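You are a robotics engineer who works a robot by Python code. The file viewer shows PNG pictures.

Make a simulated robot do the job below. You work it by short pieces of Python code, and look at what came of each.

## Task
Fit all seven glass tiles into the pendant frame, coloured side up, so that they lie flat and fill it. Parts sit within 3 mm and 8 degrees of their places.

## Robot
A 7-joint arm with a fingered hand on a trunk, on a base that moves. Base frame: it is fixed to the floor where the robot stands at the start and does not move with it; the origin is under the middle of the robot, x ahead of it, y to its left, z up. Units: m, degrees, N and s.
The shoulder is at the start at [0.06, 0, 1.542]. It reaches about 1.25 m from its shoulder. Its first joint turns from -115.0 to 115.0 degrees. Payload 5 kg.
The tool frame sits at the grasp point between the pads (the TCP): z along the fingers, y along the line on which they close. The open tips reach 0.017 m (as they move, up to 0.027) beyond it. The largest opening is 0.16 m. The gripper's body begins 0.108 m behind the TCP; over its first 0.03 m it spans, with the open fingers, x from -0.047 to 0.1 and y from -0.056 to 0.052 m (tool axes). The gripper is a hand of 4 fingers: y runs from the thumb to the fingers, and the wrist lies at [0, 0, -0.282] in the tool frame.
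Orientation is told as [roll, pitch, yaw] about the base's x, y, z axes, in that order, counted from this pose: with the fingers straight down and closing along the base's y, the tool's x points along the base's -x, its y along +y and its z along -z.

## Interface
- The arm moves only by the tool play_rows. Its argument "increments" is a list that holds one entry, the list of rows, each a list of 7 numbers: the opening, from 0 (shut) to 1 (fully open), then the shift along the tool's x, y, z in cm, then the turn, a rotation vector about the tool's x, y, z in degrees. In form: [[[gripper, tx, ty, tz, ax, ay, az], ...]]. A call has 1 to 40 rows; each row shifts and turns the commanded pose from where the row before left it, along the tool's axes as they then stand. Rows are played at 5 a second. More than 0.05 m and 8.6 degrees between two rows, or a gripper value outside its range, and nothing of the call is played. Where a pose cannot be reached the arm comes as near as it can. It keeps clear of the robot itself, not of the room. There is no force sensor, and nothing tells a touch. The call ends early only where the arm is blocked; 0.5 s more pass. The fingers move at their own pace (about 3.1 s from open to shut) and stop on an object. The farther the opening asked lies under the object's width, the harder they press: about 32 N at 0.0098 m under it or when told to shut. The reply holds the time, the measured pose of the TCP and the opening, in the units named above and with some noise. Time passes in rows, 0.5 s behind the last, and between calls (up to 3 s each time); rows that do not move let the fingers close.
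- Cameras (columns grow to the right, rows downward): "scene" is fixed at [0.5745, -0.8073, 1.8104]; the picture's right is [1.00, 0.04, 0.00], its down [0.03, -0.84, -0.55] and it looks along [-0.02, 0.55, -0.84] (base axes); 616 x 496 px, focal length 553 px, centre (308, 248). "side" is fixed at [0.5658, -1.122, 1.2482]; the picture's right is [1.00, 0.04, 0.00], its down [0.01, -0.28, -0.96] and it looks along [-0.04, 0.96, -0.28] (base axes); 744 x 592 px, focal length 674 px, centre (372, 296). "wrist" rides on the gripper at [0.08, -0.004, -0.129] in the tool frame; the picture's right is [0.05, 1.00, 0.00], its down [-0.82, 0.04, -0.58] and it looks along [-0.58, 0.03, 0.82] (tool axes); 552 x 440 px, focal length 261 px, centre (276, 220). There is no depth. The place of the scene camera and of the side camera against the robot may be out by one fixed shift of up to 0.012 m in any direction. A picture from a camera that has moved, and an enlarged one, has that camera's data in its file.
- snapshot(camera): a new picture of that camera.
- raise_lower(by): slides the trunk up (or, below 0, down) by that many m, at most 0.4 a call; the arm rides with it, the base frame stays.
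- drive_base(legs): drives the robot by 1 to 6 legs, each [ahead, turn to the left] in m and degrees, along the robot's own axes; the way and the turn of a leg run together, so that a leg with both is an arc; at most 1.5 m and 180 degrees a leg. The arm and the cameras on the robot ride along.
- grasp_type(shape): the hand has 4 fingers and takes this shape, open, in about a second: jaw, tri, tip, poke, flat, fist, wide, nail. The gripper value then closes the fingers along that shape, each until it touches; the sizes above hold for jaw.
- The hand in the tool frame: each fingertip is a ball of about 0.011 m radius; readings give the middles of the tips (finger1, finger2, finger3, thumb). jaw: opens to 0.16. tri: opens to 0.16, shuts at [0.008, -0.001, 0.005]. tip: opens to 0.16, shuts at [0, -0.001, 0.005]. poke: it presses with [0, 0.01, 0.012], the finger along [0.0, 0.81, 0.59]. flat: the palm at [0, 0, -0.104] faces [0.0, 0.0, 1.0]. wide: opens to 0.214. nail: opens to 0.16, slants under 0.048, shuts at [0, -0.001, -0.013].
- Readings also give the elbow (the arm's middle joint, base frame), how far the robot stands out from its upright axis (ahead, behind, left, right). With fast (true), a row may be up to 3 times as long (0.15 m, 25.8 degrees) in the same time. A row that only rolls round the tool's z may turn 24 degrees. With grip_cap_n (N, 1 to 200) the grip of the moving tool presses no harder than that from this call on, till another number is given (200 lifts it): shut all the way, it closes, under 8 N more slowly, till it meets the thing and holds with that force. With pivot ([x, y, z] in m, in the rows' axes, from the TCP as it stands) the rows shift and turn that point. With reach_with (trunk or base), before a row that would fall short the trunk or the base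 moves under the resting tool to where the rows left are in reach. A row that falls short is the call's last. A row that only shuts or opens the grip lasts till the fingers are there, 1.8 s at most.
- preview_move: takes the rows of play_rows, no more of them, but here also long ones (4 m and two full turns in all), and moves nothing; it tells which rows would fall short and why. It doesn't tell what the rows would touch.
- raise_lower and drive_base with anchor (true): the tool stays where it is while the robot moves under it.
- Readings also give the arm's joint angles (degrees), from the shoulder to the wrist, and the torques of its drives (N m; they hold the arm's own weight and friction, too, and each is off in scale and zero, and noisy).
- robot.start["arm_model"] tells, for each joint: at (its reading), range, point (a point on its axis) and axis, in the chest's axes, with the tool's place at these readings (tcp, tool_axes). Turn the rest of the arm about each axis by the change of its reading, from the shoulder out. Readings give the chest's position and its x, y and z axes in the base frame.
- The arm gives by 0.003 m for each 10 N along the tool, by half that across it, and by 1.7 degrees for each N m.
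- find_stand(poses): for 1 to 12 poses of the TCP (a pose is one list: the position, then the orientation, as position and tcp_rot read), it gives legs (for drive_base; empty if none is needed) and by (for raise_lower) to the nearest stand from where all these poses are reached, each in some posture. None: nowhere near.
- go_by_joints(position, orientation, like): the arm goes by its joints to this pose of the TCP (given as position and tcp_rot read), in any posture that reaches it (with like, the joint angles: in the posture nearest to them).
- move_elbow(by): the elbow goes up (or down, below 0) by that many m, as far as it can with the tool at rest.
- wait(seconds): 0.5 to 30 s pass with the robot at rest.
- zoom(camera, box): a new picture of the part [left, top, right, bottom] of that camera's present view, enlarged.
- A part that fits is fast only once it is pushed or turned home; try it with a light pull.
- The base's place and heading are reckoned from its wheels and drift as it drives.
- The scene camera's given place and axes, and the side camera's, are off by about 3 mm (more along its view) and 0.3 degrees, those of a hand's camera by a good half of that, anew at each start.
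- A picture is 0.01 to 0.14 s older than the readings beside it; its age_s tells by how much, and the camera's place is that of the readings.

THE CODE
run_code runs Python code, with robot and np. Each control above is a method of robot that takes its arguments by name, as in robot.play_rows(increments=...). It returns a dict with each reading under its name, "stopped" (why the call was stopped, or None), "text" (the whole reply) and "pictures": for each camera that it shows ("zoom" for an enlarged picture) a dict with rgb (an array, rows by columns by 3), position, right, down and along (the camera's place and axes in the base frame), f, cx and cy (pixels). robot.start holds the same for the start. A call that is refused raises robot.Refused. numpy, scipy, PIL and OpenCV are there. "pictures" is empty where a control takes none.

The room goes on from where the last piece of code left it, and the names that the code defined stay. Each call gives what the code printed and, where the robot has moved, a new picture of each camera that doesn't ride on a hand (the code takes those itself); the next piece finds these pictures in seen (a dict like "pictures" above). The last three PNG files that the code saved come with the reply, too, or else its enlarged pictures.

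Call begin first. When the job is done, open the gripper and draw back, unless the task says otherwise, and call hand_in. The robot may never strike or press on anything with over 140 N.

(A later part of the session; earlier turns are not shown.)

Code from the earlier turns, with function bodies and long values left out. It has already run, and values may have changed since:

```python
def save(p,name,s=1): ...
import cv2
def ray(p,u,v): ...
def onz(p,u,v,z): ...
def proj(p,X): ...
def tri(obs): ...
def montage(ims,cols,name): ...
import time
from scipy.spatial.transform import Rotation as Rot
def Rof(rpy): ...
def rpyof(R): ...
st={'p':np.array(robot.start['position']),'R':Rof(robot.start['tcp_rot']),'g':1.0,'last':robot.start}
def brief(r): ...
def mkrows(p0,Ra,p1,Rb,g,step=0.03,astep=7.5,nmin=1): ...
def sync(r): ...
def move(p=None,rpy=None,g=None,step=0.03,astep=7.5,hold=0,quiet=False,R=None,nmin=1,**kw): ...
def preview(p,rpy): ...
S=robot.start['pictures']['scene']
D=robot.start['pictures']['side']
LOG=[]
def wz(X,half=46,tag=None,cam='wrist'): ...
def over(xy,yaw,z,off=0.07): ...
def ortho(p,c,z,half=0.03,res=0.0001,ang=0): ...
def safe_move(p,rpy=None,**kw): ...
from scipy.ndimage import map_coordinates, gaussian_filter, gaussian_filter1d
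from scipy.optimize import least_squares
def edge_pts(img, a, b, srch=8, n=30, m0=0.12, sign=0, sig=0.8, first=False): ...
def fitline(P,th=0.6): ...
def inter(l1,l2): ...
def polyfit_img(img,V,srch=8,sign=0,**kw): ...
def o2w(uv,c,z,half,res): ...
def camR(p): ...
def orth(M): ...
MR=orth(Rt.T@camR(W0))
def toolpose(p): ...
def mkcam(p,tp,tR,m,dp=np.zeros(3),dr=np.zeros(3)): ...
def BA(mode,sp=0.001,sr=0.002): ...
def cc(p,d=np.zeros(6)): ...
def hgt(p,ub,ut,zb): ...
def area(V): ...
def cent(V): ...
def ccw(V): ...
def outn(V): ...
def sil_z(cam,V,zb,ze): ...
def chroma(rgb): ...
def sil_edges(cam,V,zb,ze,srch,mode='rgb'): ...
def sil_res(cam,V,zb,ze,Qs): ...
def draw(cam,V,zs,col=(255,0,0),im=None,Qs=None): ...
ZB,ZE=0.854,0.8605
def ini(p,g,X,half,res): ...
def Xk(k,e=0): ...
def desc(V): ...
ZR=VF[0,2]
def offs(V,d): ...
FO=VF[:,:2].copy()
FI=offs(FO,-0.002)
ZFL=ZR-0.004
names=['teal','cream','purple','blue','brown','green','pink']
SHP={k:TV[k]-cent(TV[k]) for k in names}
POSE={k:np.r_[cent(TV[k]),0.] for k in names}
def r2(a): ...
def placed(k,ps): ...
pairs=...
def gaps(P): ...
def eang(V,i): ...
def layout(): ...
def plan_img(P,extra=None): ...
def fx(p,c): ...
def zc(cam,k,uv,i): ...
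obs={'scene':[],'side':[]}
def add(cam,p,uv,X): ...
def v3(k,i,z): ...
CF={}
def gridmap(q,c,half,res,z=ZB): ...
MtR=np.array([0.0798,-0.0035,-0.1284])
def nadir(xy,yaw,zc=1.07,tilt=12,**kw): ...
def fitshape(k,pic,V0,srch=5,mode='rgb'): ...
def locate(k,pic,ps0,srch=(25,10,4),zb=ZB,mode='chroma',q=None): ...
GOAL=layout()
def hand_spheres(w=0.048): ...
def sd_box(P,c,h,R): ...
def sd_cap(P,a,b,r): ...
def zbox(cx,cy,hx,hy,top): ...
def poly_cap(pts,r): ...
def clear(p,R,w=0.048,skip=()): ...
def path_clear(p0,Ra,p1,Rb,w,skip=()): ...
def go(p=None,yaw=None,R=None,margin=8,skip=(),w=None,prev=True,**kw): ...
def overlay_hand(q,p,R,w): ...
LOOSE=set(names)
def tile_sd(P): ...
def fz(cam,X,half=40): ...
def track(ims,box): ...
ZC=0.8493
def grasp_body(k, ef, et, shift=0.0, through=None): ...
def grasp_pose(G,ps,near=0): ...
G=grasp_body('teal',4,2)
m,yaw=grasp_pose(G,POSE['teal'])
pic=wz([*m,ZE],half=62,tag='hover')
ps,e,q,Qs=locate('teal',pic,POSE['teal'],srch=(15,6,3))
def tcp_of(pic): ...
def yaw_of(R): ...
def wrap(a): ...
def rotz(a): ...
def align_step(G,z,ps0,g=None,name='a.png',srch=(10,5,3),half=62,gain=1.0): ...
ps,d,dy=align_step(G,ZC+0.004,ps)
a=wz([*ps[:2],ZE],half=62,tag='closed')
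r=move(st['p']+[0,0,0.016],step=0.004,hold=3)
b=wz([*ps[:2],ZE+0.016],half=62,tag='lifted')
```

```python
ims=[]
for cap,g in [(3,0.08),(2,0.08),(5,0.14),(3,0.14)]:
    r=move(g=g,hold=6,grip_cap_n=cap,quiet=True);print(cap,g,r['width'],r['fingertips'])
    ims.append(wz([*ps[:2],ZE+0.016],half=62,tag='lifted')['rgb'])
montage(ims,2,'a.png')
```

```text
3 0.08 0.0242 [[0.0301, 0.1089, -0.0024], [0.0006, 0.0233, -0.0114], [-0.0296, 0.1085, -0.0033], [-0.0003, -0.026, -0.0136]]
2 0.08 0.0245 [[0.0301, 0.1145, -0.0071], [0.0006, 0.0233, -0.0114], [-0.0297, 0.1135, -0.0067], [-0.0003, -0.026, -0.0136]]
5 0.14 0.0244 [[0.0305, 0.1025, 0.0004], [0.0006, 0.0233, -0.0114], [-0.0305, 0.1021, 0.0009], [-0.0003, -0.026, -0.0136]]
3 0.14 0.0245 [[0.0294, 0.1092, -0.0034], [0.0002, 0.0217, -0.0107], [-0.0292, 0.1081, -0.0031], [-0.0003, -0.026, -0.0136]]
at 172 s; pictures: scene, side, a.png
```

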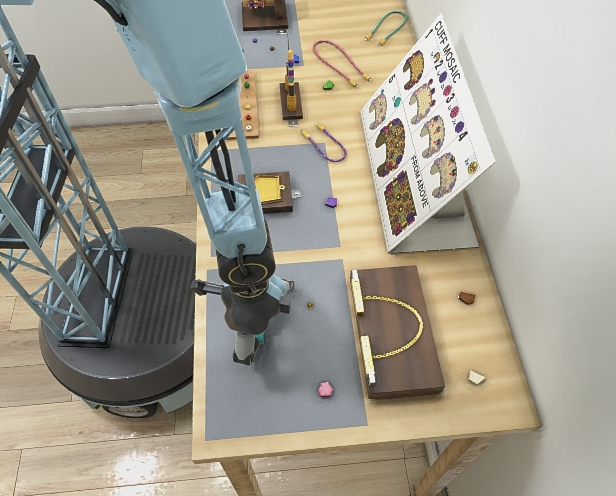

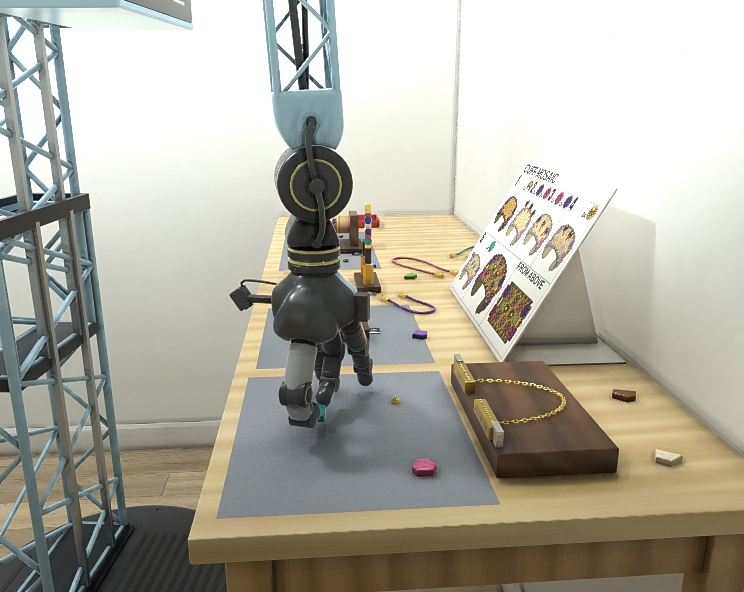

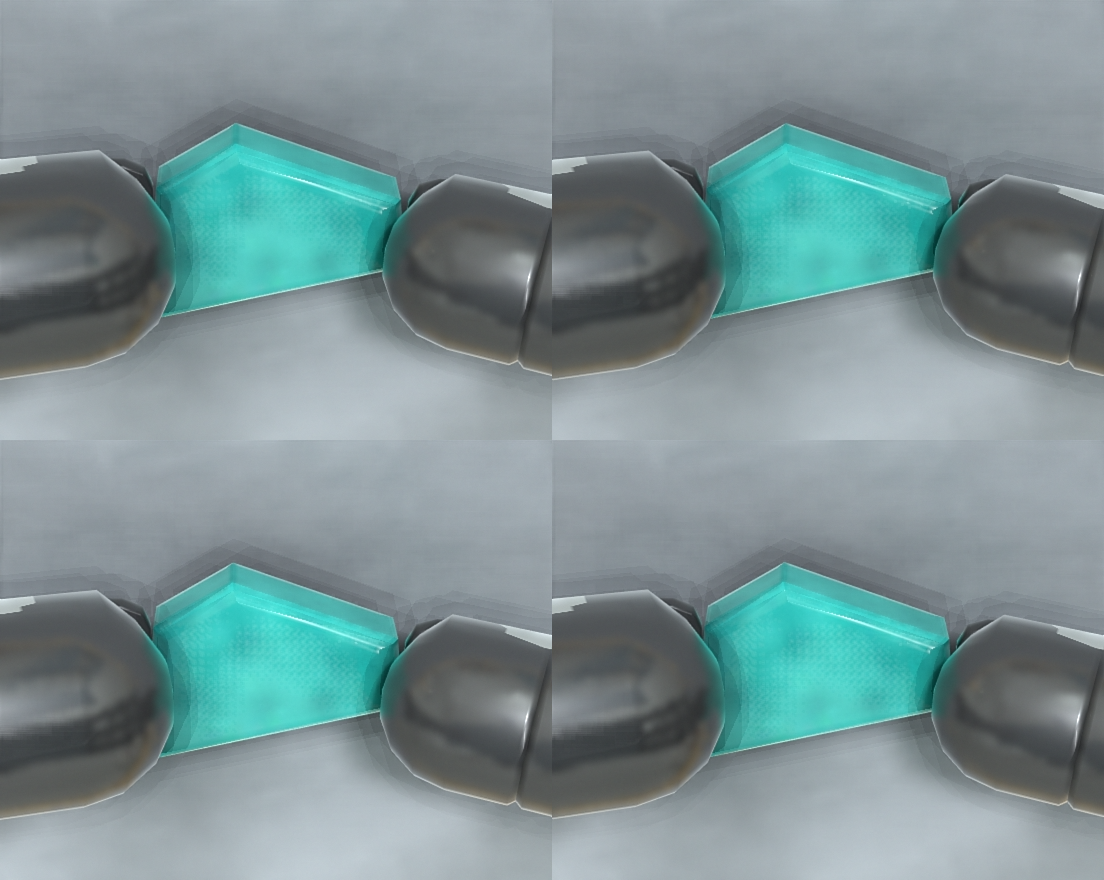

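```python
_hs=hand_spheres
HOLD={'on':True}
def hand_spheres(w=0.048):
    H,T=_hs(w)
    if HOLD['on']:
        H=np.vstack([H,[[x,y,z,0.0115] for x in(-0.03,0.03) for y,z in HOLD.get('sp',[(0.114,-0.007),(0.104,0.0)])]]);T=T+['sparedrop']*(len(H)-len(T))
    return H,T
def layout2(gw0=0.0003):
    def un(x): return {k:x[3*i:3*i+3] for i,k in enumerate(names)}
    def res(x):
        g,gw=gaps(un(x));return np.r_[(g-x[21]).ravel(),2*(gw-gw0).ravel()]*1000
    s=least_squares(res,np.r_[np.concatenate([GOAL[k] for k in names]),0.0006],x_scale=[0.001,0.001,1]*7+[0.001])
    P=un(s.x);g,gw=gaps(P);print(np.round(g*1000,2).tolist());print(np.round(gw*1000,2).tolist());return P
G0=dict(GOAL);TG=layout2()
for k in names: print(k,np.round(TG[k],4),np.round((TG[k]-G0[k])*[1000,1000,1],2))
# local refinement of the fixed cameras at the frame
CL={}
for cam in obs:
    o=obs[cam][-5:]
    def res(c): return np.concatenate([(proj(fx(p,c),X)-uv)/0.4 for p,uv,X in o]+[(c[:3]-CF[cam][:3])/0.003,(c[3:]-CF[cam][3:])/0.001])
    s=least_squares(res,CF[cam],x_scale=0.001);CL[cam]=s.x;print(cam,np.round(s.fun[:10]*0.4,2))
LOOSE.discard('teal')
m,yaw=grasp_pose(G,TG['teal'],-90)
go([*st['p'][:2],0.93],margin=0,quiet=True,step=0.01,grip_cap_n=3,g=0.1)
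go([*m,0.93],yaw=yaw,quiet=True,step=0.02,astep=6)
go([*m,0.884],hold=4,step=0.01,margin=5)
def fzl(cam,X,half):
    q=fx(S if cam=='scene' else D,CL[cam]);u,v=proj(q,X);h,w=q['rgb'].shape[:2];hv=half*h/w
    return fx(robot.zoom(camera=cam,box=[float(u-half),float(v-hv),float(u+half),float(v+hv)])['pictures']['zoom'],CL[cam])
XC=np.r_[cent(FI),ZR]
def views(X=None):
    X=XC if X is None else X
    return {'w':cc(wz(XC,half=110,tag='place')),'wz':cc(wz(X,half=55,tag='place')),'side':fzl('side',XC,45),'scene':fzl('scene',XC,45)}
VW=views(np.r_[TG['teal'][:2],0.888])
montage([VW['w']['rgb'],VW['wz']['rgb']],2,'a.png');montage([VW['side']['rgb'],VW['scene']['rgb']],2,'b.png')
```

```text
[[0.81, 0.84], [0.58, 0.52], [1.2, 1.16], [0.39, 0.48], [0.98, 0.97], [0.7, 0.78], [0.71, 0.72], [0.73, 0.78], [0.81, 0.79], [0.98, 0.87], [0.67, 0.82], [0.77, 0.86]]
[[0.31, 0.28], [0.32, 0.32], [0.23, 0.23], [0.39, 0.35], [0.35, 0.37], [0.27, 0.28], [0.23, 0.24], [0.34, 0.31], [0.31, 0.42], [0.3, 0.3], [0.29, 0.27]]
teal [ 4.72500e-01 -5.36000e-02 -7.62589e+01] [ 0.67 -0.57  0.01]
cream [ 4.79300e-01 -3.31000e-02 -5.68376e+01] [ 0.68  0.14 -0.  ]
purple [ 4.73400e-01 -1.05000e-02 -7.02187e+01] [0.57 0.85 0.07]
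blue [ 4.48700e-01 -1.06000e-02  8.63959e+01] [-0.31  0.6   0.04]
brown [ 4.31500e-01 -3.14000e-02  6.76897e+01] [-0.89 -0.14 -0.09]
green [ 4.45400e-01 -5.23000e-02  7.93536e+01] [-0.21 -0.72  0.01]
pink [ 4.575000e-01 -3.200000e-02 -1.621481e+02] [ 0.02  0.03 -0.03]
scene [ 0.07  0.05  0.16 -0.91 -0.31  0.07  0.16  0.54 -0.08  0.27]
side [-0.12 -0.33  0.74 -0.12 -0.23  0.37 -0.52  0.04  0.1   0.04]
t 179.3 pos [0.4755, -0.0532, 0.8834] rot [-0.1, 0.1, -89.3] w 0.0245 stop None q [8.1, 75.9, 0.7, 118.9, 2.7, -14.8, -11.2]
at 179 s; pictures: scene, side, a.png, b.png
```

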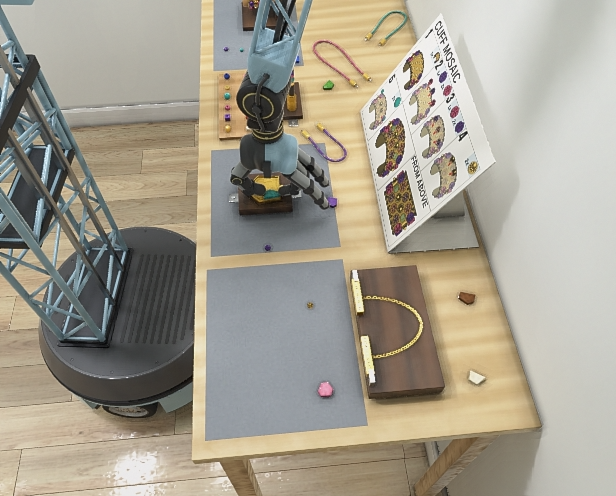

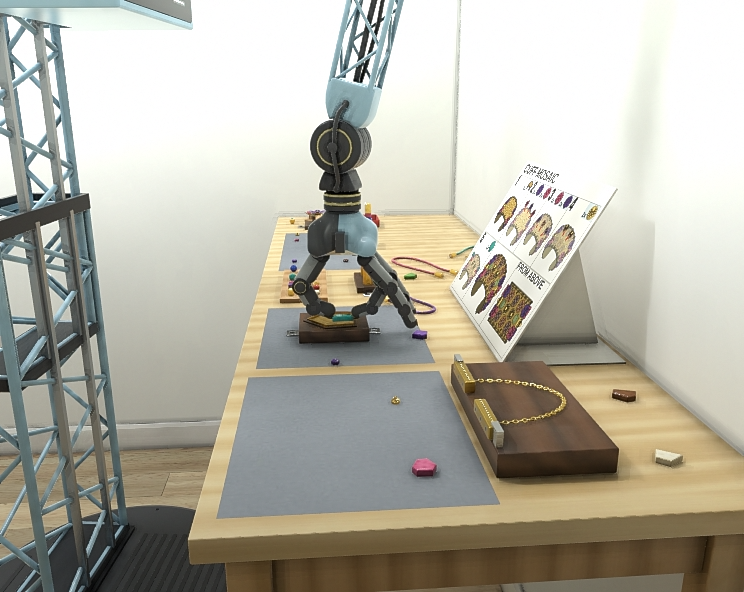

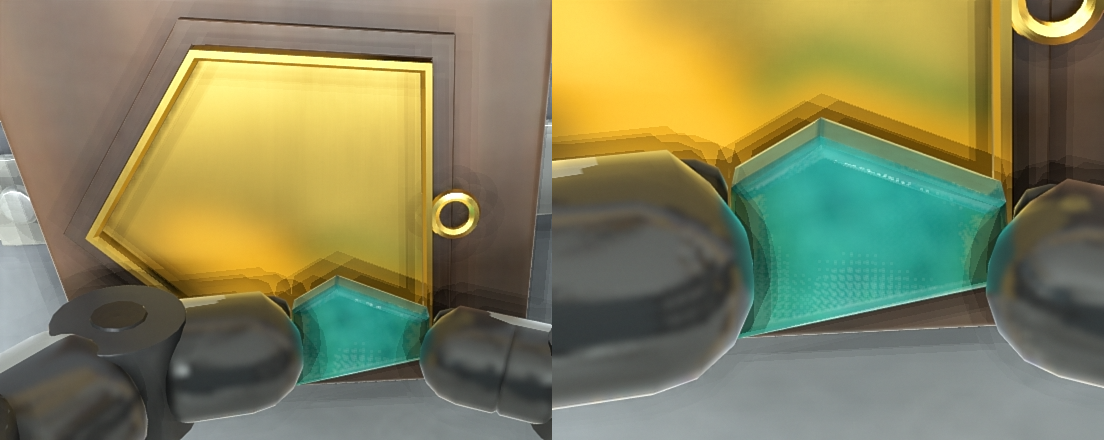

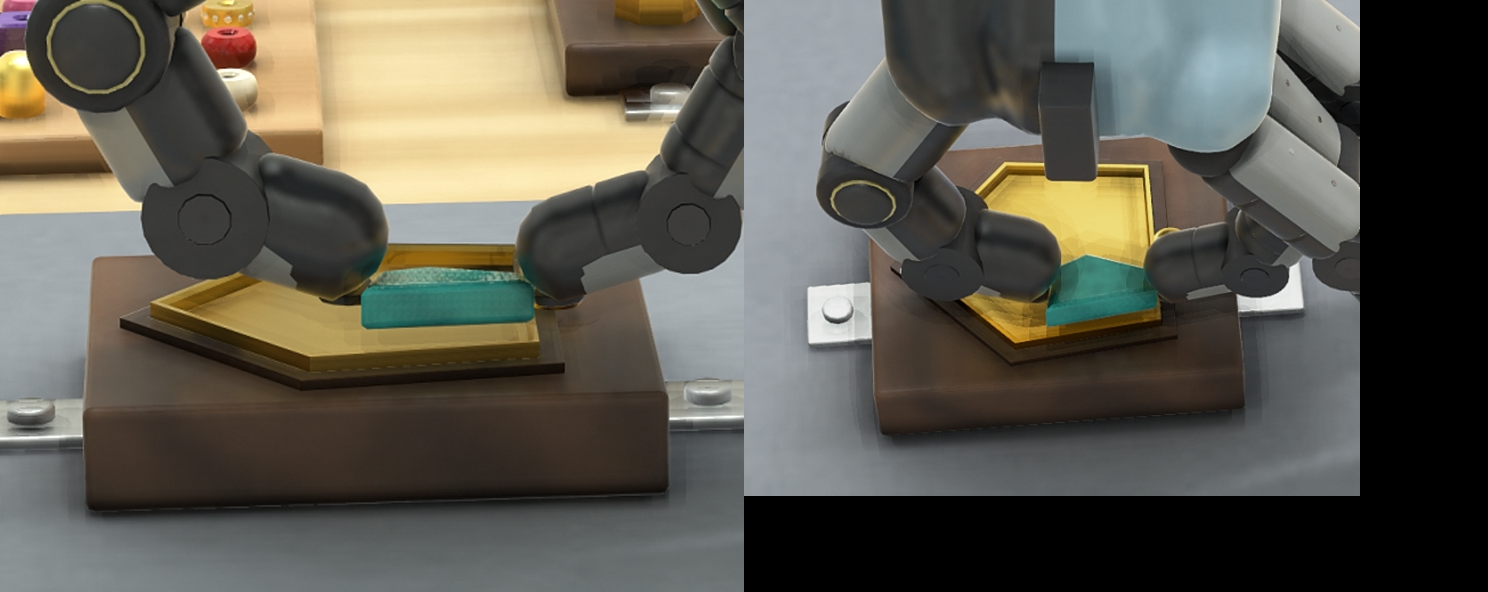

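```python
from scipy.spatial import ConvexHull
RINGS=[(0.0002,0),(0.0064,0),(0.0072,0.00025),(0.00775,0.0008),(0.008,0.0016)]
def mesh(k): return np.vstack([np.c_[offs(SHP[k],-i),np.full(len(SHP[k]),z)] for z,i in RINGS])
def T6(x):  # x,y,z(bottom),yaw,tiltx,tilty (deg)
    return Rot.from_rotvec(np.radians([x[4],x[5],0])).as_matrix()@rotz(x[3]),np.array(x[:3])
def wmesh(k,x): R,t=T6(x);return mesh(k)@R.T+t
def p6(ps,z): return np.array([ps[0],ps[1],z,ps[2],0,0.])
PLACED={}
def occ_mask(q,tiles=(),hand=None,grow=2):
    m=np.zeros(q['rgb'].shape[:2],np.uint8)
    for k,x in tiles:
        cv2.fillConvexPoly(m,cv2.convexHull(np.round(proj(q,wmesh(k,x))).astype(np.int32)),1)
    if hand is not None:
        p,R,w=hand;H,T=_hs(w)
        H=H.copy()
        P=H[:,:3]@R.T+p;dz=(P-q['position'])@q['along']
        sph=fib
        for c,r,z,t in zip(P,H[:,3],dz,T):
            if z<r+0.01 or t=='cam' and 'full' in q: continue
            uv=proj(q,c+sph*r)
            if np.abs(uv).max()<2e4: cv2.fillConvexPoly(m,cv2.convexHull(np.round(uv).astype(np.int32)),1)
    return cv2.dilate(m,np.ones((2*grow+1,2*grow+1),np.uint8))
i_=np.arange(120)+0.5;ph=np.arccos(1-2*i_/120);th=np.pi*(1+5**0.5)*i_;fib=np.c_[np.cos(th)*np.sin(ph),np.sin(th)*np.sin(ph),np.cos(ph)]
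def free(m,P):
    if len(P)==0: return P.reshape(0,2)
    return P[m[P[:,1].astype(int),P[:,0].astype(int)]==0]
def lres(q,A,B,Q):
    a=proj(q,A);b=proj(q,B);d=(b-a)/np.linalg.norm(b-a);return (Q-a)@np.array([d[1],-d[0]])
def shiftcam(q,d):
    o=dict(q);o['position']=q['position']+d[:3];Rc=Rot.from_rotvec(d[3:]).as_matrix()@camR(q);o['right'],o['down'],o['along']=Rc.T;return o
RIMO=np.c_[FO,np.full(5,ZR)];RIMI=np.c_[offs(FO,-0.00137),np.full(5,ZR)]
def refine_rim(q,tiles=(),hand=None,d0=np.zeros(6),verbose=True):
    img=q['rgb'][...,1].astype(float);d=d0.copy();pxmm=q['f']/((XC-q['position'])@q['along'])/1000
    # coarse: image shift search on the bright rim band
    mask=occ_mask(q,tiles,hand,3)
    def samples(qq):
        o=[]
        for i in range(5):
            t=np.linspace(0.05,0.95,40)[:,None]
            o.append([proj(qq,np.c_[V[i]*(1-t)+V[(i+1)%5]*t,np.full(40,ZR)]) for V in(offs(FO,0.0005),offs(FO,-0.0005))])
        return np.vstack([a for a,b in o]),np.vstack([b for a,b in o])
    best=(-1e9,None);h,w=img.shape;gold=gaussian_filter(np.minimum(q['rgb'][...,0],q['rgb'][...,1]*1.2).astype(float),0.7)
    a0,b0=samples(q);ok=(a0[:,0]>15)&(a0[:,0]<w-15)&(a0[:,1]>15)&(a0[:,1]<h-15);ok[ok]=mask[a0[ok,1].astype(int),a0[ok,0].astype(int)]==0
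    for dx in np.arange(-3,3.01,0.4)/1000:
        for dy in np.arange(-3,3.01,0.4)/1000:
            a,b=samples(shiftcam(q,np.array([dx,dy,0,0,0,0])));a=a[ok];b=b[ok]
            sc=np.clip(map_coordinates(gold,[b[:,1]-.5,b[:,0]-.5],order=1)-map_coordinates(gold,[a[:,1]-.5,a[:,0]-.5],order=1),-40,90).sum()
            if sc>best[0]: best=(sc,np.array([dx,dy,0,0,0,0]))
    d=best[1]
    for sr in(0.7,0.5):
        qq=shiftcam(q,d);mask=occ_mask(qq,tiles,hand,3);E=[]
        for V,sg in((RIMO,1),(RIMI,-1)):
            for i in range(5):
                A,B=V[i],V[(i+1)%5];a,b=proj(qq,A),proj(qq,B);dd=b-a;nn=np.array([dd[1],-dd[0]]);s_=np.sign(nn@(proj(qq,XC)-a))
                Q=free(mask,edge_pts(img,a,b,max(2,sr*pxmm),n=40,m0=0.06,sign=sg*s_,sig=0.7))
                if len(Q)>2: E.append((A,B,Q))
        s=least_squares(lambda d:np.concatenate([lres(shiftcam(q,d),*e)/0.5 for e in E]+[d[:3]/0.001,d[3:]/0.0012]),d,x_scale=0.001,loss='soft_l1');d=s.x
    if verbose: print('rim: n',len(s.fun)-6,'med px',round(np.median(abs(s.fun[:-6]))*0.5,2),'d mm',np.round(d[:3]*1000,2),np.round(np.degrees(d[3:]),2))
    return d,E
def tile_edges(q,k,x,srch,mask,mode):
    M=wmesh(k,x);uv=proj(q,M);hv=ConvexHull(uv).vertices;E=[]
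    img=q.setdefault('_'+mode,q['rgb'].astype(float) if mode=='rgb' else chroma(q['rgb']))
    for i,j in zip(hv,np.roll(hv,-1)):
        L=np.linalg.norm(uv[i]-uv[j])
        if L<14: continue
        Q=free(mask,edge_pts(img,uv[i],uv[j],srch,n=int(np.clip(L/5,4,30)),m0=0.1))
        if len(Q)>1: E.append((i,j,Q))
    return E
def fit_tile(k,x0,cams,hand=None,others=(),srs=(1.5,0.7,0.4),prior=(0.003,0.003,0.003,5,3,3),wts=None,verbose=True,modes=None):
    x=np.array(x0,float);Mb=mesh(k)
    masks=[]
    for q in cams:
        front=[(kk,xx) for kk,xx in others if np.linalg.norm(xx[:2]-q['position'][:2])<np.linalg.norm(x[:2]-q['position'][:2])-0.004 and xx[2]+0.007>x[2]]
        masks.append(occ_mask(q,front,hand,1))
    sc=[q['f']/((x[:3]-q['position'])@q['along'])/1000 for q in cams]
    for it,sr in enumerate(srs):
        Es=[tile_edges(q,k,x,max(2,sr*s_),m,(modes[it] if modes else 'rgb')) for q,s_,m in zip(cams,sc,masks)]
        def res(x):
            R,t=T6(x);M=Mb@R.T+t
            return np.concatenate([lres(q,M[i],M[j],Q)/s_/0.12 for q,E,s_ in zip(cams,Es,sc) for i,j,Q in E]+[(x-x0)/np.array(prior)])
        s=least_squares(res,x,x_scale=[0.001]*3+[1]*3,loss='cauchy' if it>0 else 'soft_l1');x=s.x
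    if verbose: print(k,'n',[sum(len(e[2]) for e in E) for E in Es],'med mm',round(np.median(abs(s.fun[:-6]))*0.12,3))
    return x,Es
def show(q,k,x,E=None,s=2,crop=None,goal=None,rimE=None):
    im=cv2.resize(q['rgb'],None,fx=s,fy=s,interpolation=cv2.INTER_CUBIC)
    def pl(P,col): cv2.polylines(im,[np.round((proj(q,P)*s-0.5)*16).astype(np.int32)],True,col,1,cv2.LINE_AA,4)
    M=wmesh(k,x);pl(M[ConvexHull(proj(q,M)).vertices],(255,0,0));pl(RIMO,(0,0,255))
    for e in (E or [])+(rimE or []):
        for u in e[2]: cv2.circle(im,(int(u[0]*s),int(u[1]*s)),1,(255,255,255),-1)
    if crop:
        c=(proj(q,x[:3]+[0,0,0.004])*s).astype(int);x0=int(np.clip(c[0]-crop[0]//2,0,im.shape[1]-crop[0]));y0=int(np.clip(c[1]-crop[1]//2,0,im.shape[0]-crop[1]));im=im[y0:y0+crop[1],x0:x0+crop[0]]
    return im
def rel_to_tool(x,tp,tR): R,t=T6(x);return tR.T@R,tR.T@(t-tp)
def from_tool(rel,tp,tR):
    R=tR@rel[0];t=tp+tR@rel[1];z=R[:,2];ax=np.cross([0,0,1],z);ang=np.arcsin(np.linalg.norm(ax));rv=ax/(np.linalg.norm(ax)+1e-12)*ang
    Ry=Rot.from_rotvec(-rv).as_matrix()@R
    return np.array([*t,np.degrees(np.arctan2(Ry[1,0],Ry[0,0])),np.degrees(rv[0]),np.degrees(rv[1])])
def nominal_rel(G,h=0.004):
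    yaw=np.degrees(np.arctan2(G['ax'][1],G['ax'][0]))-90
    return rel_to_tool(np.zeros(6),np.r_[G['mid'],ZC+h-ZB],Rof([0,0,yaw]))
def report(k,x,tgt=None):
    tgt=TG[k] if tgt is None else tgt
    V=placed(k,[x[0],x[1],x[3]]);n=outn(FI);gw=[round(float(((FI[w]-V)@n[w]).min()*1000),2) for w in range(5)]
    s=f"{k}: err xy {np.round((x[:2]-tgt[:2])*1000,2)} yaw {wrap(x[3]-tgt[2]):.2f} above floor {(x[2]-ZFL)*1000:.2f} tilt {np.round(x[4:],1)} wall gaps {[g for g in gw if g<5]}"
    for a,i,b,j in pairs:
        o=b if a==k else a if b==k else None
        if o in PLACED:
            W={k:V,o:placed(o,PLACED[o][[0,1,3]])};nn=outn(W[a])[i]
            s+=f" | {o} {np.round(np.array([(W[b][j]-W[a][i])@nn,(W[b][(j+1)%len(W[b])]-W[a][i])@nn])*1000,2)}"
    print(s)
def measure(k,rel,VW=None,srs=(1.5,0.7,0.4),use=('wz','side','scene'),prior=(0.003,0.003,0.003,5,3,3),modes=None):
    r=st['last']
    if VW is None: VW=views(from_tool(rel,np.array(r['position']),Rof(r['tcp_rot']))[:3]+[0,0,0.004])
    raw=LOG[-1];tp,tR=tcp_of(raw);x0=from_tool(rel,tp,tR);oth=[(kk,xx) for kk,xx in PLACED.items() if kk!=k]
    hand=(tp+[0,0,ZB-ZC-0.002],tR,r['width'])
    d,RE=refine_rim(VW['w'],oth+[(k,x0)],hand)
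    C={'wz':shiftcam(VW['wz'],d),'side':VW['side'],'scene':VW['scene']};tp=tp+d[:3];x0=from_tool(rel,tp,tR);hand=(tp+[0,0,ZB-ZC-0.002],tR,r['width'])
    x,Es=fit_tile(k,x0,[C[u] for u in use],hand,oth,srs=srs,prior=prior,modes=modes)
    Ed=dict(zip(use,Es))
    montage([show(shiftcam(VW['w'],d),k,x,None,1.35,rimE=RE)[:560,:740],show(C['wz'],k,x,Ed.get('wz'),1.35)[:560,:740],show(C['side'],k,x,Ed.get('side'),2,(740,560)),show(C['scene'],k,x,Ed.get('scene'),2.5,(740,560))],2,'a.png')
    report(k,x);nr=rel_to_tool(x,tp,tR);print('in hand mm',np.round(nr[1]*1000,2),'was',np.round(rel[1]*1000,2),'turn',np.round(np.degrees(Rot.from_matrix(nr[0]@rel[0].T).as_rotvec()),1))
    return x,nr
rel=nominal_rel(G,0.0035)
x,rel=measure('teal',rel,VW)
```

```text
rim: n 263 med px 0.11 d mm [-0.53  0.54  1.09] [-0.06  0.03  0.13]
teal n [84, 59, 39] med mm 0.119
teal: err xy [1.21 0.92] yaw 3.49 above floor 11.38 tilt [-2.  -2.2] wall gaps [-0.17, -1.39]
in hand mm [-0.28 -1.94 -1.7 ] was [ 0.09 -1.85 -1.2 ] turn [-2.2 -2.1 -3.9]
at 179 s; pictures: a.png
```

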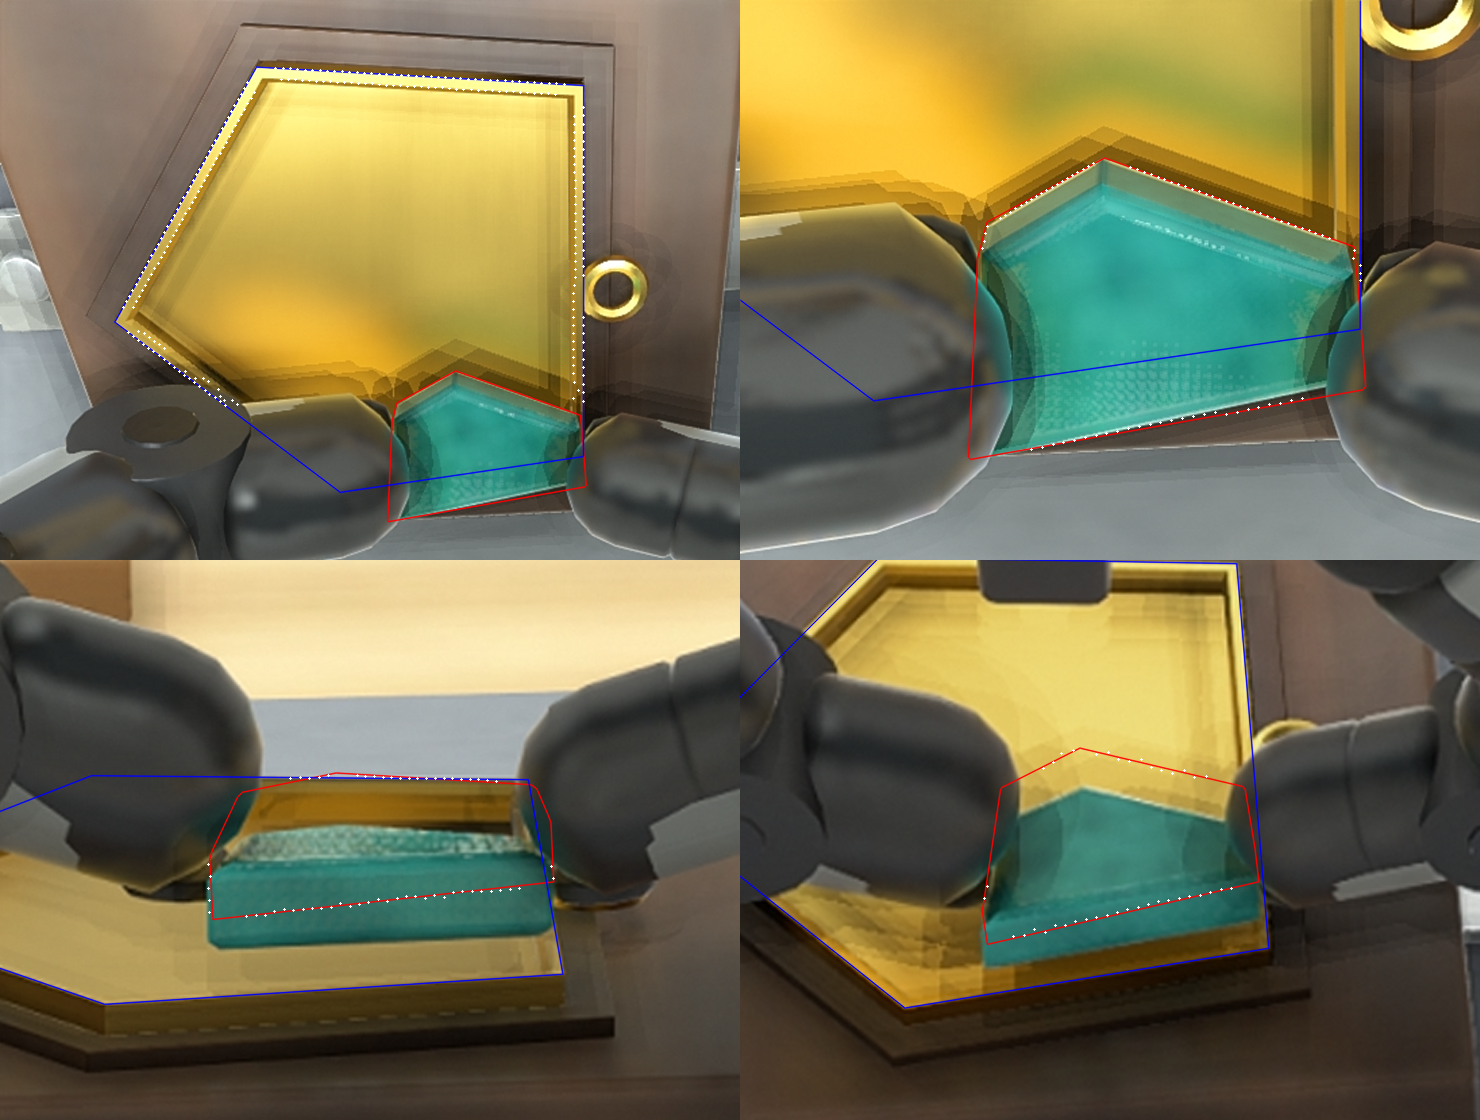

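```python
from scipy.optimize import minimize
def llr_map(q,k,x,mask,er=1.5,ring=(4,9)):
    s_=q['f']/((x[:3]-q['position'])@q['along'])/1000
    H=np.zeros(mask.shape,np.uint8);cv2.fillConvexPoly(H,cv2.convexHull(np.round(proj(q,wmesh(k,x))).astype(np.int32)),1)
    din=cv2.distanceTransform(H,cv2.DIST_L2,3)/s_;dout=cv2.distanceTransform(1-H,cv2.DIST_L2,3)/s_
    lab=cv2.cvtColor(q['rgb'],cv2.COLOR_RGB2LAB).astype(int);idx=(lab[...,0]//16,lab[...,1]//4,lab[...,2]//4)
    def hist(m):
        h=np.zeros((16,64,64));np.add.at(h,tuple(i[m] for i in idx),1);h=gaussian_filter(h,(1.2,0.8,0.8));return h/(h.sum()+1e-9)+2e-5
    f=hist((din>er)&(mask==0));b=hist((dout>ring[0])&(dout<ring[1]))
    L=np.clip(np.log(f/b),-2,2)[idx];L[mask>0]=0
    return L,s_
def region_fit(k,x0,cams,hand,others,prior,its=2):
    x=np.array(x0,float);Mb=mesh(k);sc=np.array([0.001]*3+[2,3,3])
    for it in range(its):
        Ls=[]
        for q in cams:
            front=[(kk,xx) for kk,xx in others if np.linalg.norm(xx[:2]-q['position'][:2])<np.linalg.norm(x[:2]-q['position'][:2])-0.004 and xx[2]+0.007>x[2]]
            L,s_=llr_map(q,k,x,occ_mask(q,front,hand,0),*( (2,(4,9)) if it==0 else (0.7,(1.2,6))))
            Ls.append((np.c_[np.zeros(len(L)),np.cumsum(L,1)],s_))
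        def cost(y):
            xx=x+y*sc;R,t=T6(xx);M=Mb@R.T+t;c=0
            for q,(Cs,s_) in zip(cams,Ls):
                uv=proj(q,M);P=uv[ConvexHull(uv).vertices];Pn=np.roll(P,-1,0)
                ys=np.linspace(P[:,1].min(),P[:,1].max(),62);dy=ys[1]-ys[0];ys=(ys[:-1]+dy/2)
                t_=(ys[:,None]-P[:,1])/(Pn[:,1]-P[:,1]+1e-9);xs=np.where((t_>=0)&(t_<=1),P[:,0]+t_*(Pn[:,0]-P[:,0]),np.nan)
                a=map_coordinates(Cs,[ys-.5,np.nanmax(xs,1)],order=1,mode='nearest')-map_coordinates(Cs,[ys-.5,np.nanmin(xs,1)],order=1,mode='nearest')
                c-=a.sum()*dy/s_**2
            return c+2*np.sum(((xx-x0)/np.array(prior))**2)
        s=minimize(cost,np.zeros(6),method='Nelder-Mead',options=dict(initial_simplex=np.vstack([np.zeros(6),np.eye(6)*1.5]),xatol=0.02,fatol=0.05,maxfev=900));x=x+s.x*sc
    return x
def measure(k,rel,VW=None,srs=(0.7,0.4,0.3),use=('wz','side','scene'),prior=(0.003,0.003,0.003,5,8,8),modes=None,region=True,x_init=None):
    global LASTV
    r=st['last']
    if VW is None: VW=views(from_tool(rel,np.array(r['position']),Rof(r['tcp_rot']))[:3]+[0,0,0.004])
    LASTV=VW
    raw=LOG[-1];tp,tR=tcp_of(raw);x0=from_tool(rel,tp,tR);oth=[(kk,xx) for kk,xx in PLACED.items() if kk!=k]
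    hand=(tp+[0,0,0.001],tR,r['width'])
    d,RE=refine_rim(VW['w'],oth+[(k,x0)],hand)
    C={'wz':shiftcam(VW['wz'],d),'side':VW['side'],'scene':VW['scene']};tp=tp+d[:3];x0=from_tool(rel,tp,tR) if x_init is None else x_init;hand=(tp+[0,0,0.001],tR,r['width'])
    if region: x0=region_fit(k,x0,[C[u] for u in use],hand,oth,prior);report(k,x0)
    x,Es=fit_tile(k,x0,[C[u] for u in use],hand,oth,srs=srs,prior=prior,modes=modes)
    Ed=dict(zip(use,Es))
    montage([show(shiftcam(VW['w'],d),k,x,None,1.35,rimE=RE)[:560,:740],show(C['wz'],k,x,Ed.get('wz'),1.35)[:560,:740],show(C['side'],k,x,Ed.get('side'),2,(740,560)),show(C['scene'],k,x,Ed.get('scene'),2.5,(740,560))],2,'a.png')
    report(k,x);nr=rel_to_tool(x,tp,tR);print('tcp',np.round(tp,4),'in hand mm',np.round(nr[1]*1000,2),'was',np.round(rel[1]*1000,2),'turn',np.round(np.degrees(Rot.from_matrix(nr[0]@rel[0].T).as_rotvec()),1))
    return x,nr
t0=time.time()
x,rel=measure('teal',nominal_rel(G,0.0055),VW);print(time.time()-t0)
```

```text
rim: n 261 med px 0.1 d mm [-0.53  0.5   1.1 ] [-0.04  0.03  0.13]
teal: err xy [ 0.97 -1.17] yaw 2.50 above floor 7.92 tilt [-0.8  2.2] wall gaps [-1.83, -0.78]
teal n [83, 67, 40] med mm 0.055
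teal: err xy [ 1.09 -1.49] yaw 2.41 above floor 7.52 tilt [-4.6  0.9] wall gaps [-2.15, -0.85]
tcp [ 0.4756 -0.0524  0.8849] in hand mm [-2.64 -2.09  2.17] was [ 0.09 -1.85  0.8 ] turn [ 1.1 -4.5 -2.8]
5.254382610321045
at 179 s; pictures: a.png
```

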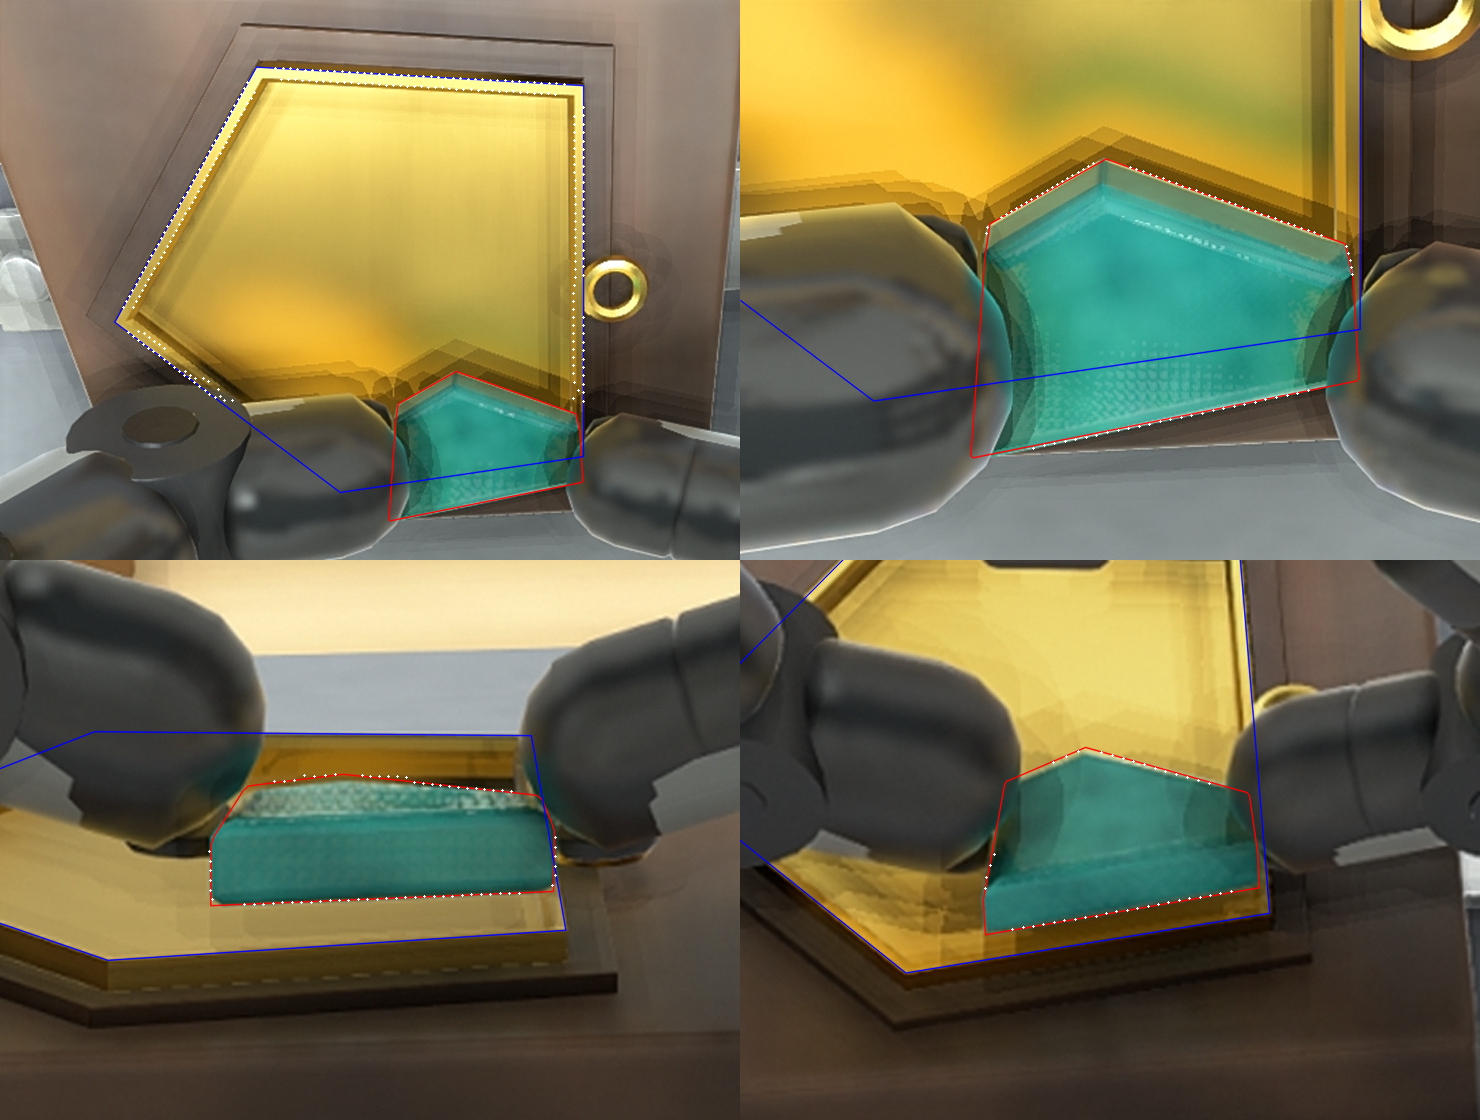

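```python
ims=[]
for k in['pink','cream','brown']:
    p=fz('side',[*POSE[k][:2],0.858],20);ims.append(p['rgb'])
ims.append(fzl('side',x[:3]+[0,0,0.004],20)['rgb'])
montage(ims,2,'a.png');print(p['f'])
```

```text
10781.4
at 179 s; pictures: a.png
```

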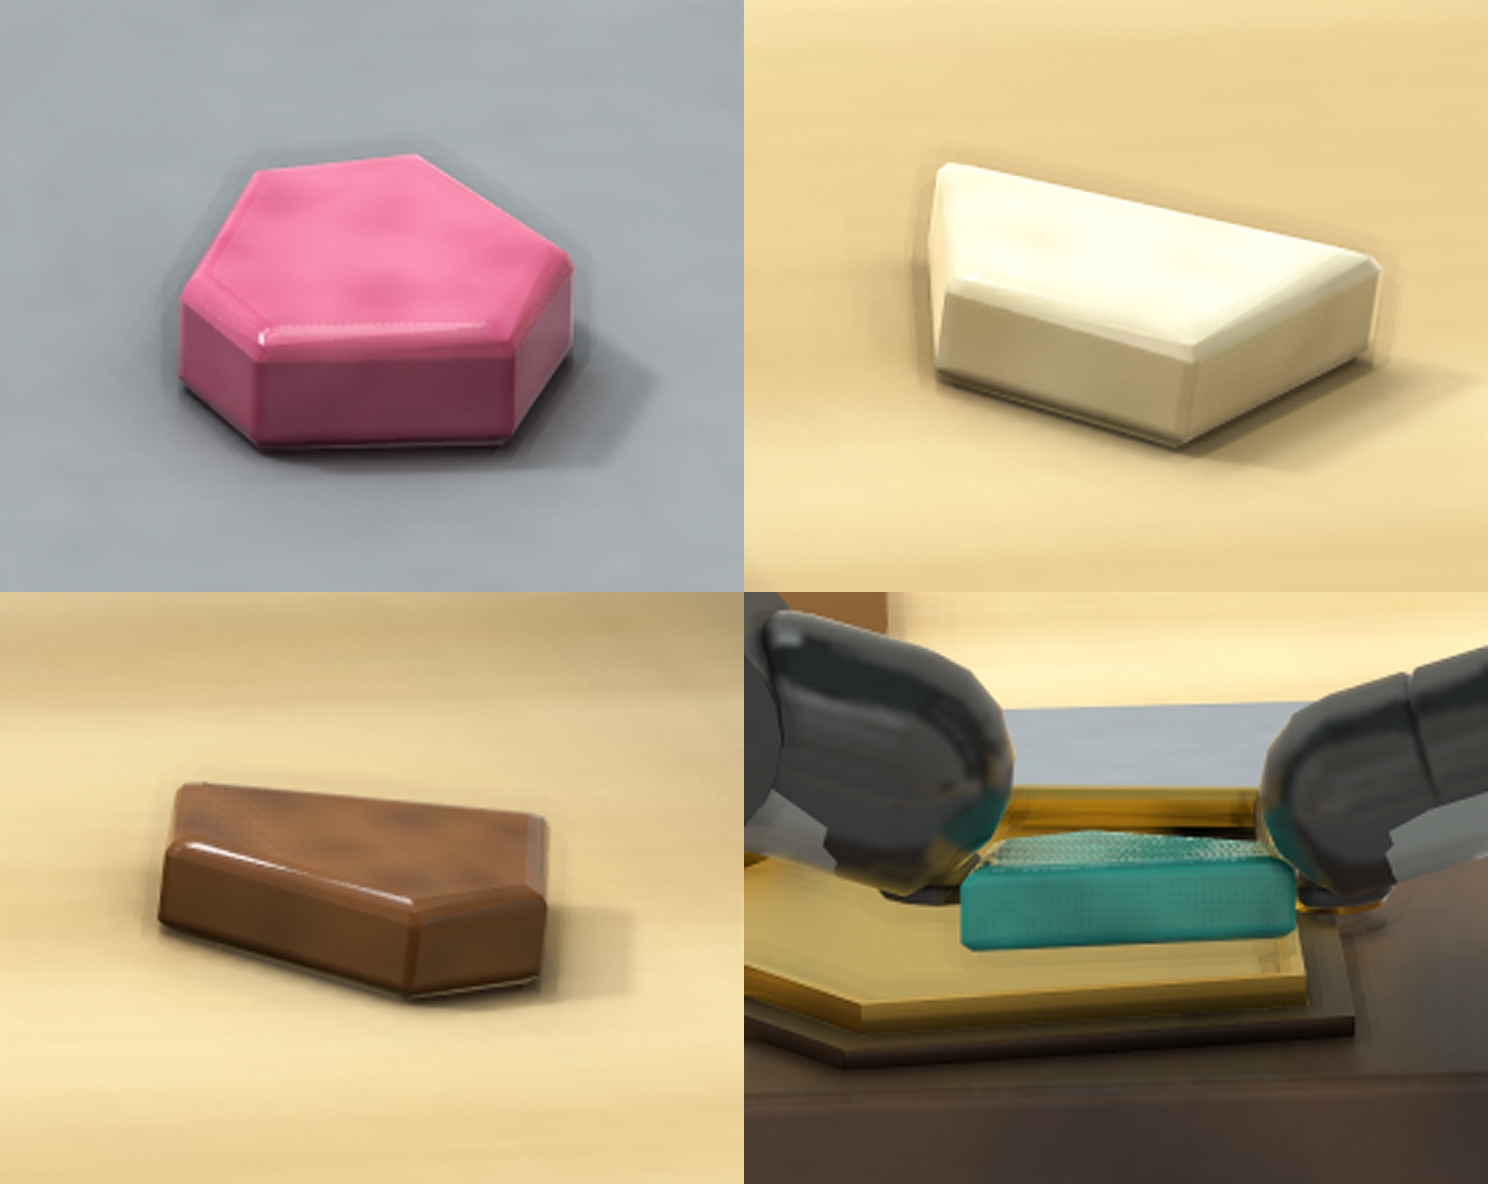

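```python
def set_rings(H,c=0.0008,b=0.0016):
    global RINGS
    RINGS=[(0.0,c*0.8),(c,0),(H-b,0),(H-b*0.55,b*0.2),(H-b*0.17,b*0.55),(H,b*1.1)]
for k in['pink','cream','brown','purple']:
    q=fz('side',[*POSE[k][:2],0.858],30);set_rings(0.0085)
    x0=p6(POSE[k],ZB);x0=region_fit(k,x0,[q],None,[],(0.003,0.0001,0.003,1,0.1,0.1))
    s_=q['f']/((x0[:3]-q['position'])@q['along'])/1000;H=0.0085
    for sr in(0.8,0.4):
        set_rings(H);E=tile_edges(q,k,x0,sr*s_,np.zeros(q['rgb'].shape[:2],np.uint8),'rgb')
        def res(y):
            set_rings(y[2]);M=wmesh(k,x0+[y[0],0,y[1],0,0,0]);return np.concatenate([lres(q,M[i],M[j],Q)/s_/0.1 for i,j,Q in E])
        s=least_squares(res,[0,0,H],x_scale=0.001,loss='cauchy');H=s.x[2];x0=x0+[s.x[0],0,s.x[1],0,0,0]
    print(k,H,np.median(abs(s.fun))*0.1);set_rings(H);ims[['pink','cream','brown','purple'].index(k)]=show(q,k,x0,E,2,(740,560))
montage(ims,2,'b.png')
```

```text
pink 0.00890295578456265 0.04096145950939989
cream 0.00886017078353499 0.06791551792390205
brown 0.008415045736299958 0.04820009163441086
purple 0.008495025126961235 0.08115643023293902
at 179 s; pictures: b.png
```

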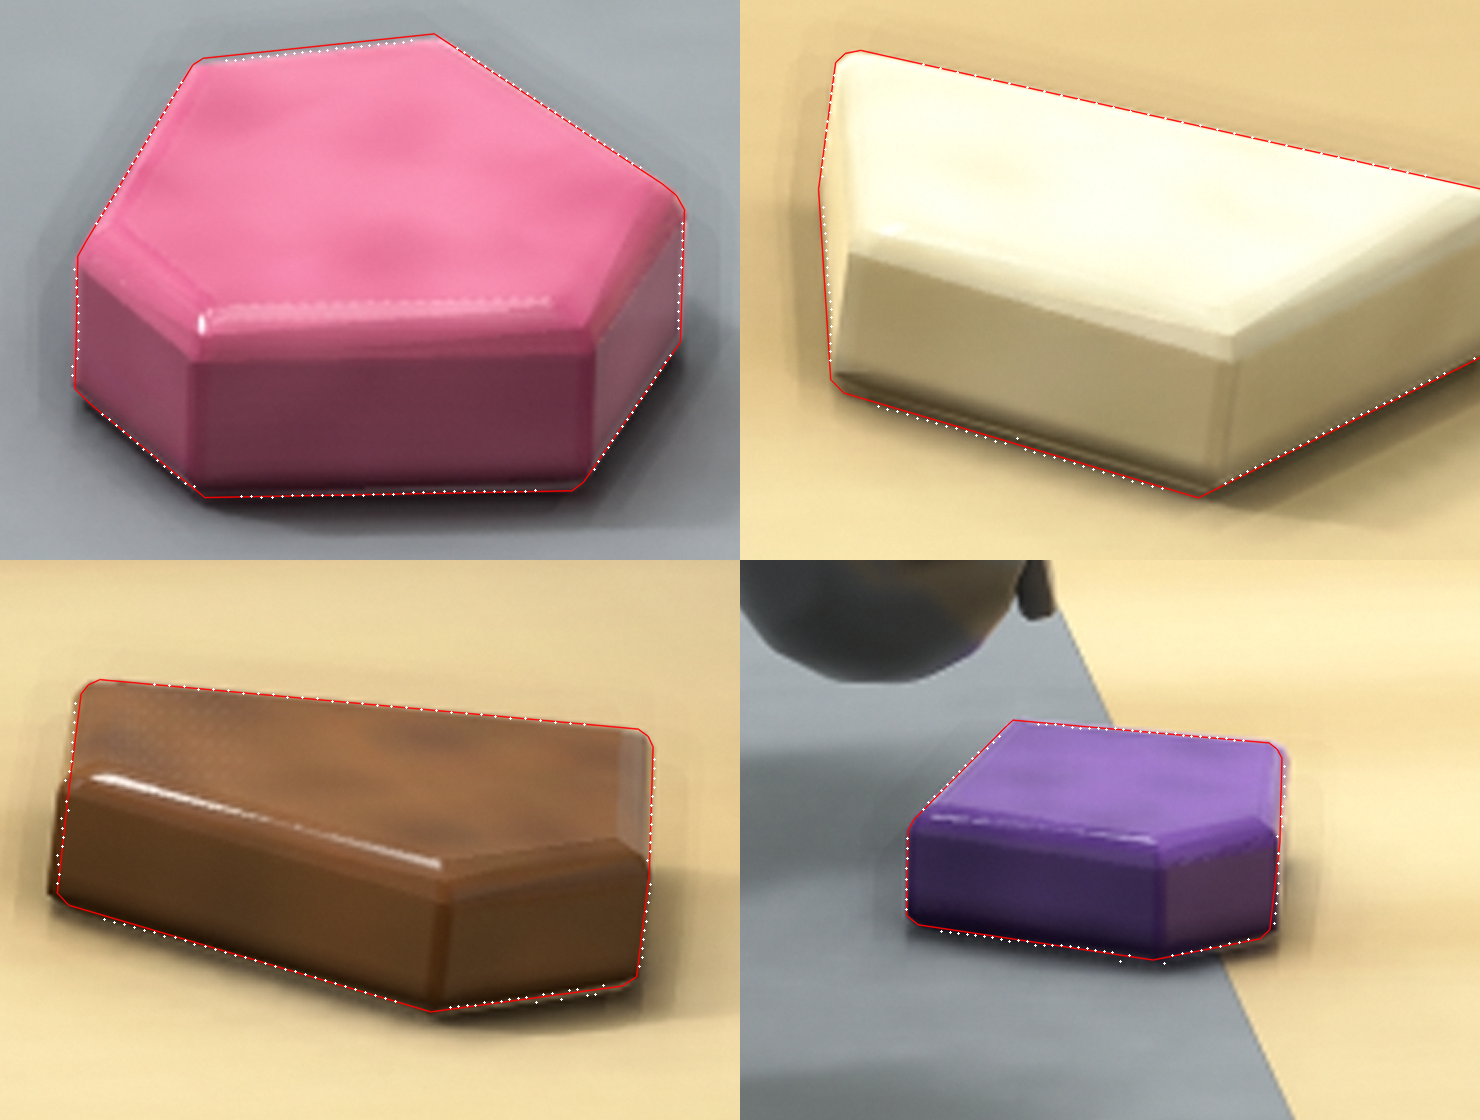

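```python
set_rings(0.0088,0.0009,0.0016);TH=0.0088
xi=x.copy();xi[4]=-10;xi[2]-=0.0003
x,rel=measure('teal',rel,VW,x_init=xi,region=False,srs=(0.9,0.5,0.3),modes=('chroma','rgb','rgb'))
print(x)
# history of the tile in the hand, from wrist pictures only
for pic in [p for p in LOG if p['tag'] in('closed','lifted')]:
    q=cc(pic);tp,tR=tcp_of(pic);x0=from_tool(rel,tp,tR)
    xx,Es=fit_tile('teal',x0,[q],(tp+[0,0,0.001],tR,0.0245),[],srs=(0.8,0.4),prior=(0.001,0.001,0.0005,5,8,8),verbose=False)
    print(pic['tag'],np.round(xx,4),np.round(rel_to_tool(xx,tp,tR)[1]*1000,2))
```

```text
rim: n 261 med px 0.1 d mm [-0.53  0.48  1.09] [-0.03  0.03  0.12]
teal n [82, 66, 44] med mm 0.05
teal: err xy [ 1.2  -1.89] yaw 3.08 above floor 6.93 tilt [-9.  -0.3] wall gaps [-2.77, -0.98]
tcp [ 0.4756 -0.0525  0.8849] in hand mm [-3.02 -1.99  2.76] was [-2.64 -2.09  2.17] turn [-1.1 -4.4 -0.7]
[ 4.73676718e-01 -5.54908796e-02  8.82112004e-01 -7.31828762e+01
 -8.98808623e+00 -2.64757964e-01]
closed [ 0.4706 -0.3729  0.8532  3.6129  0.8937 -2.5897] [-1.96 -2.04  1.44]
lifted [ 0.4716 -0.3761  0.8658  3.5967 -0.3937 -2.6453] [-2.   -2.05  1.46]
lifted [ 0.4716 -0.376   0.8655  3.6604 -1.7773 -3.0899] [-2.   -1.88  1.71]
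lifted [ 0.4717 -0.3762  0.8656  3.61   -2.2394 -3.7554] [-2.09 -2.1   1.66]
lifted [ 0.4716 -0.3763  0.8655  3.5749 -1.9531 -4.0486] [-2.09 -2.19  1.72]
lifted [ 0.4717 -0.3764  0.8654  3.5386 -1.6668 -4.4615] [-2.12 -2.27  1.79]
at 179 s; pictures: a.png
```

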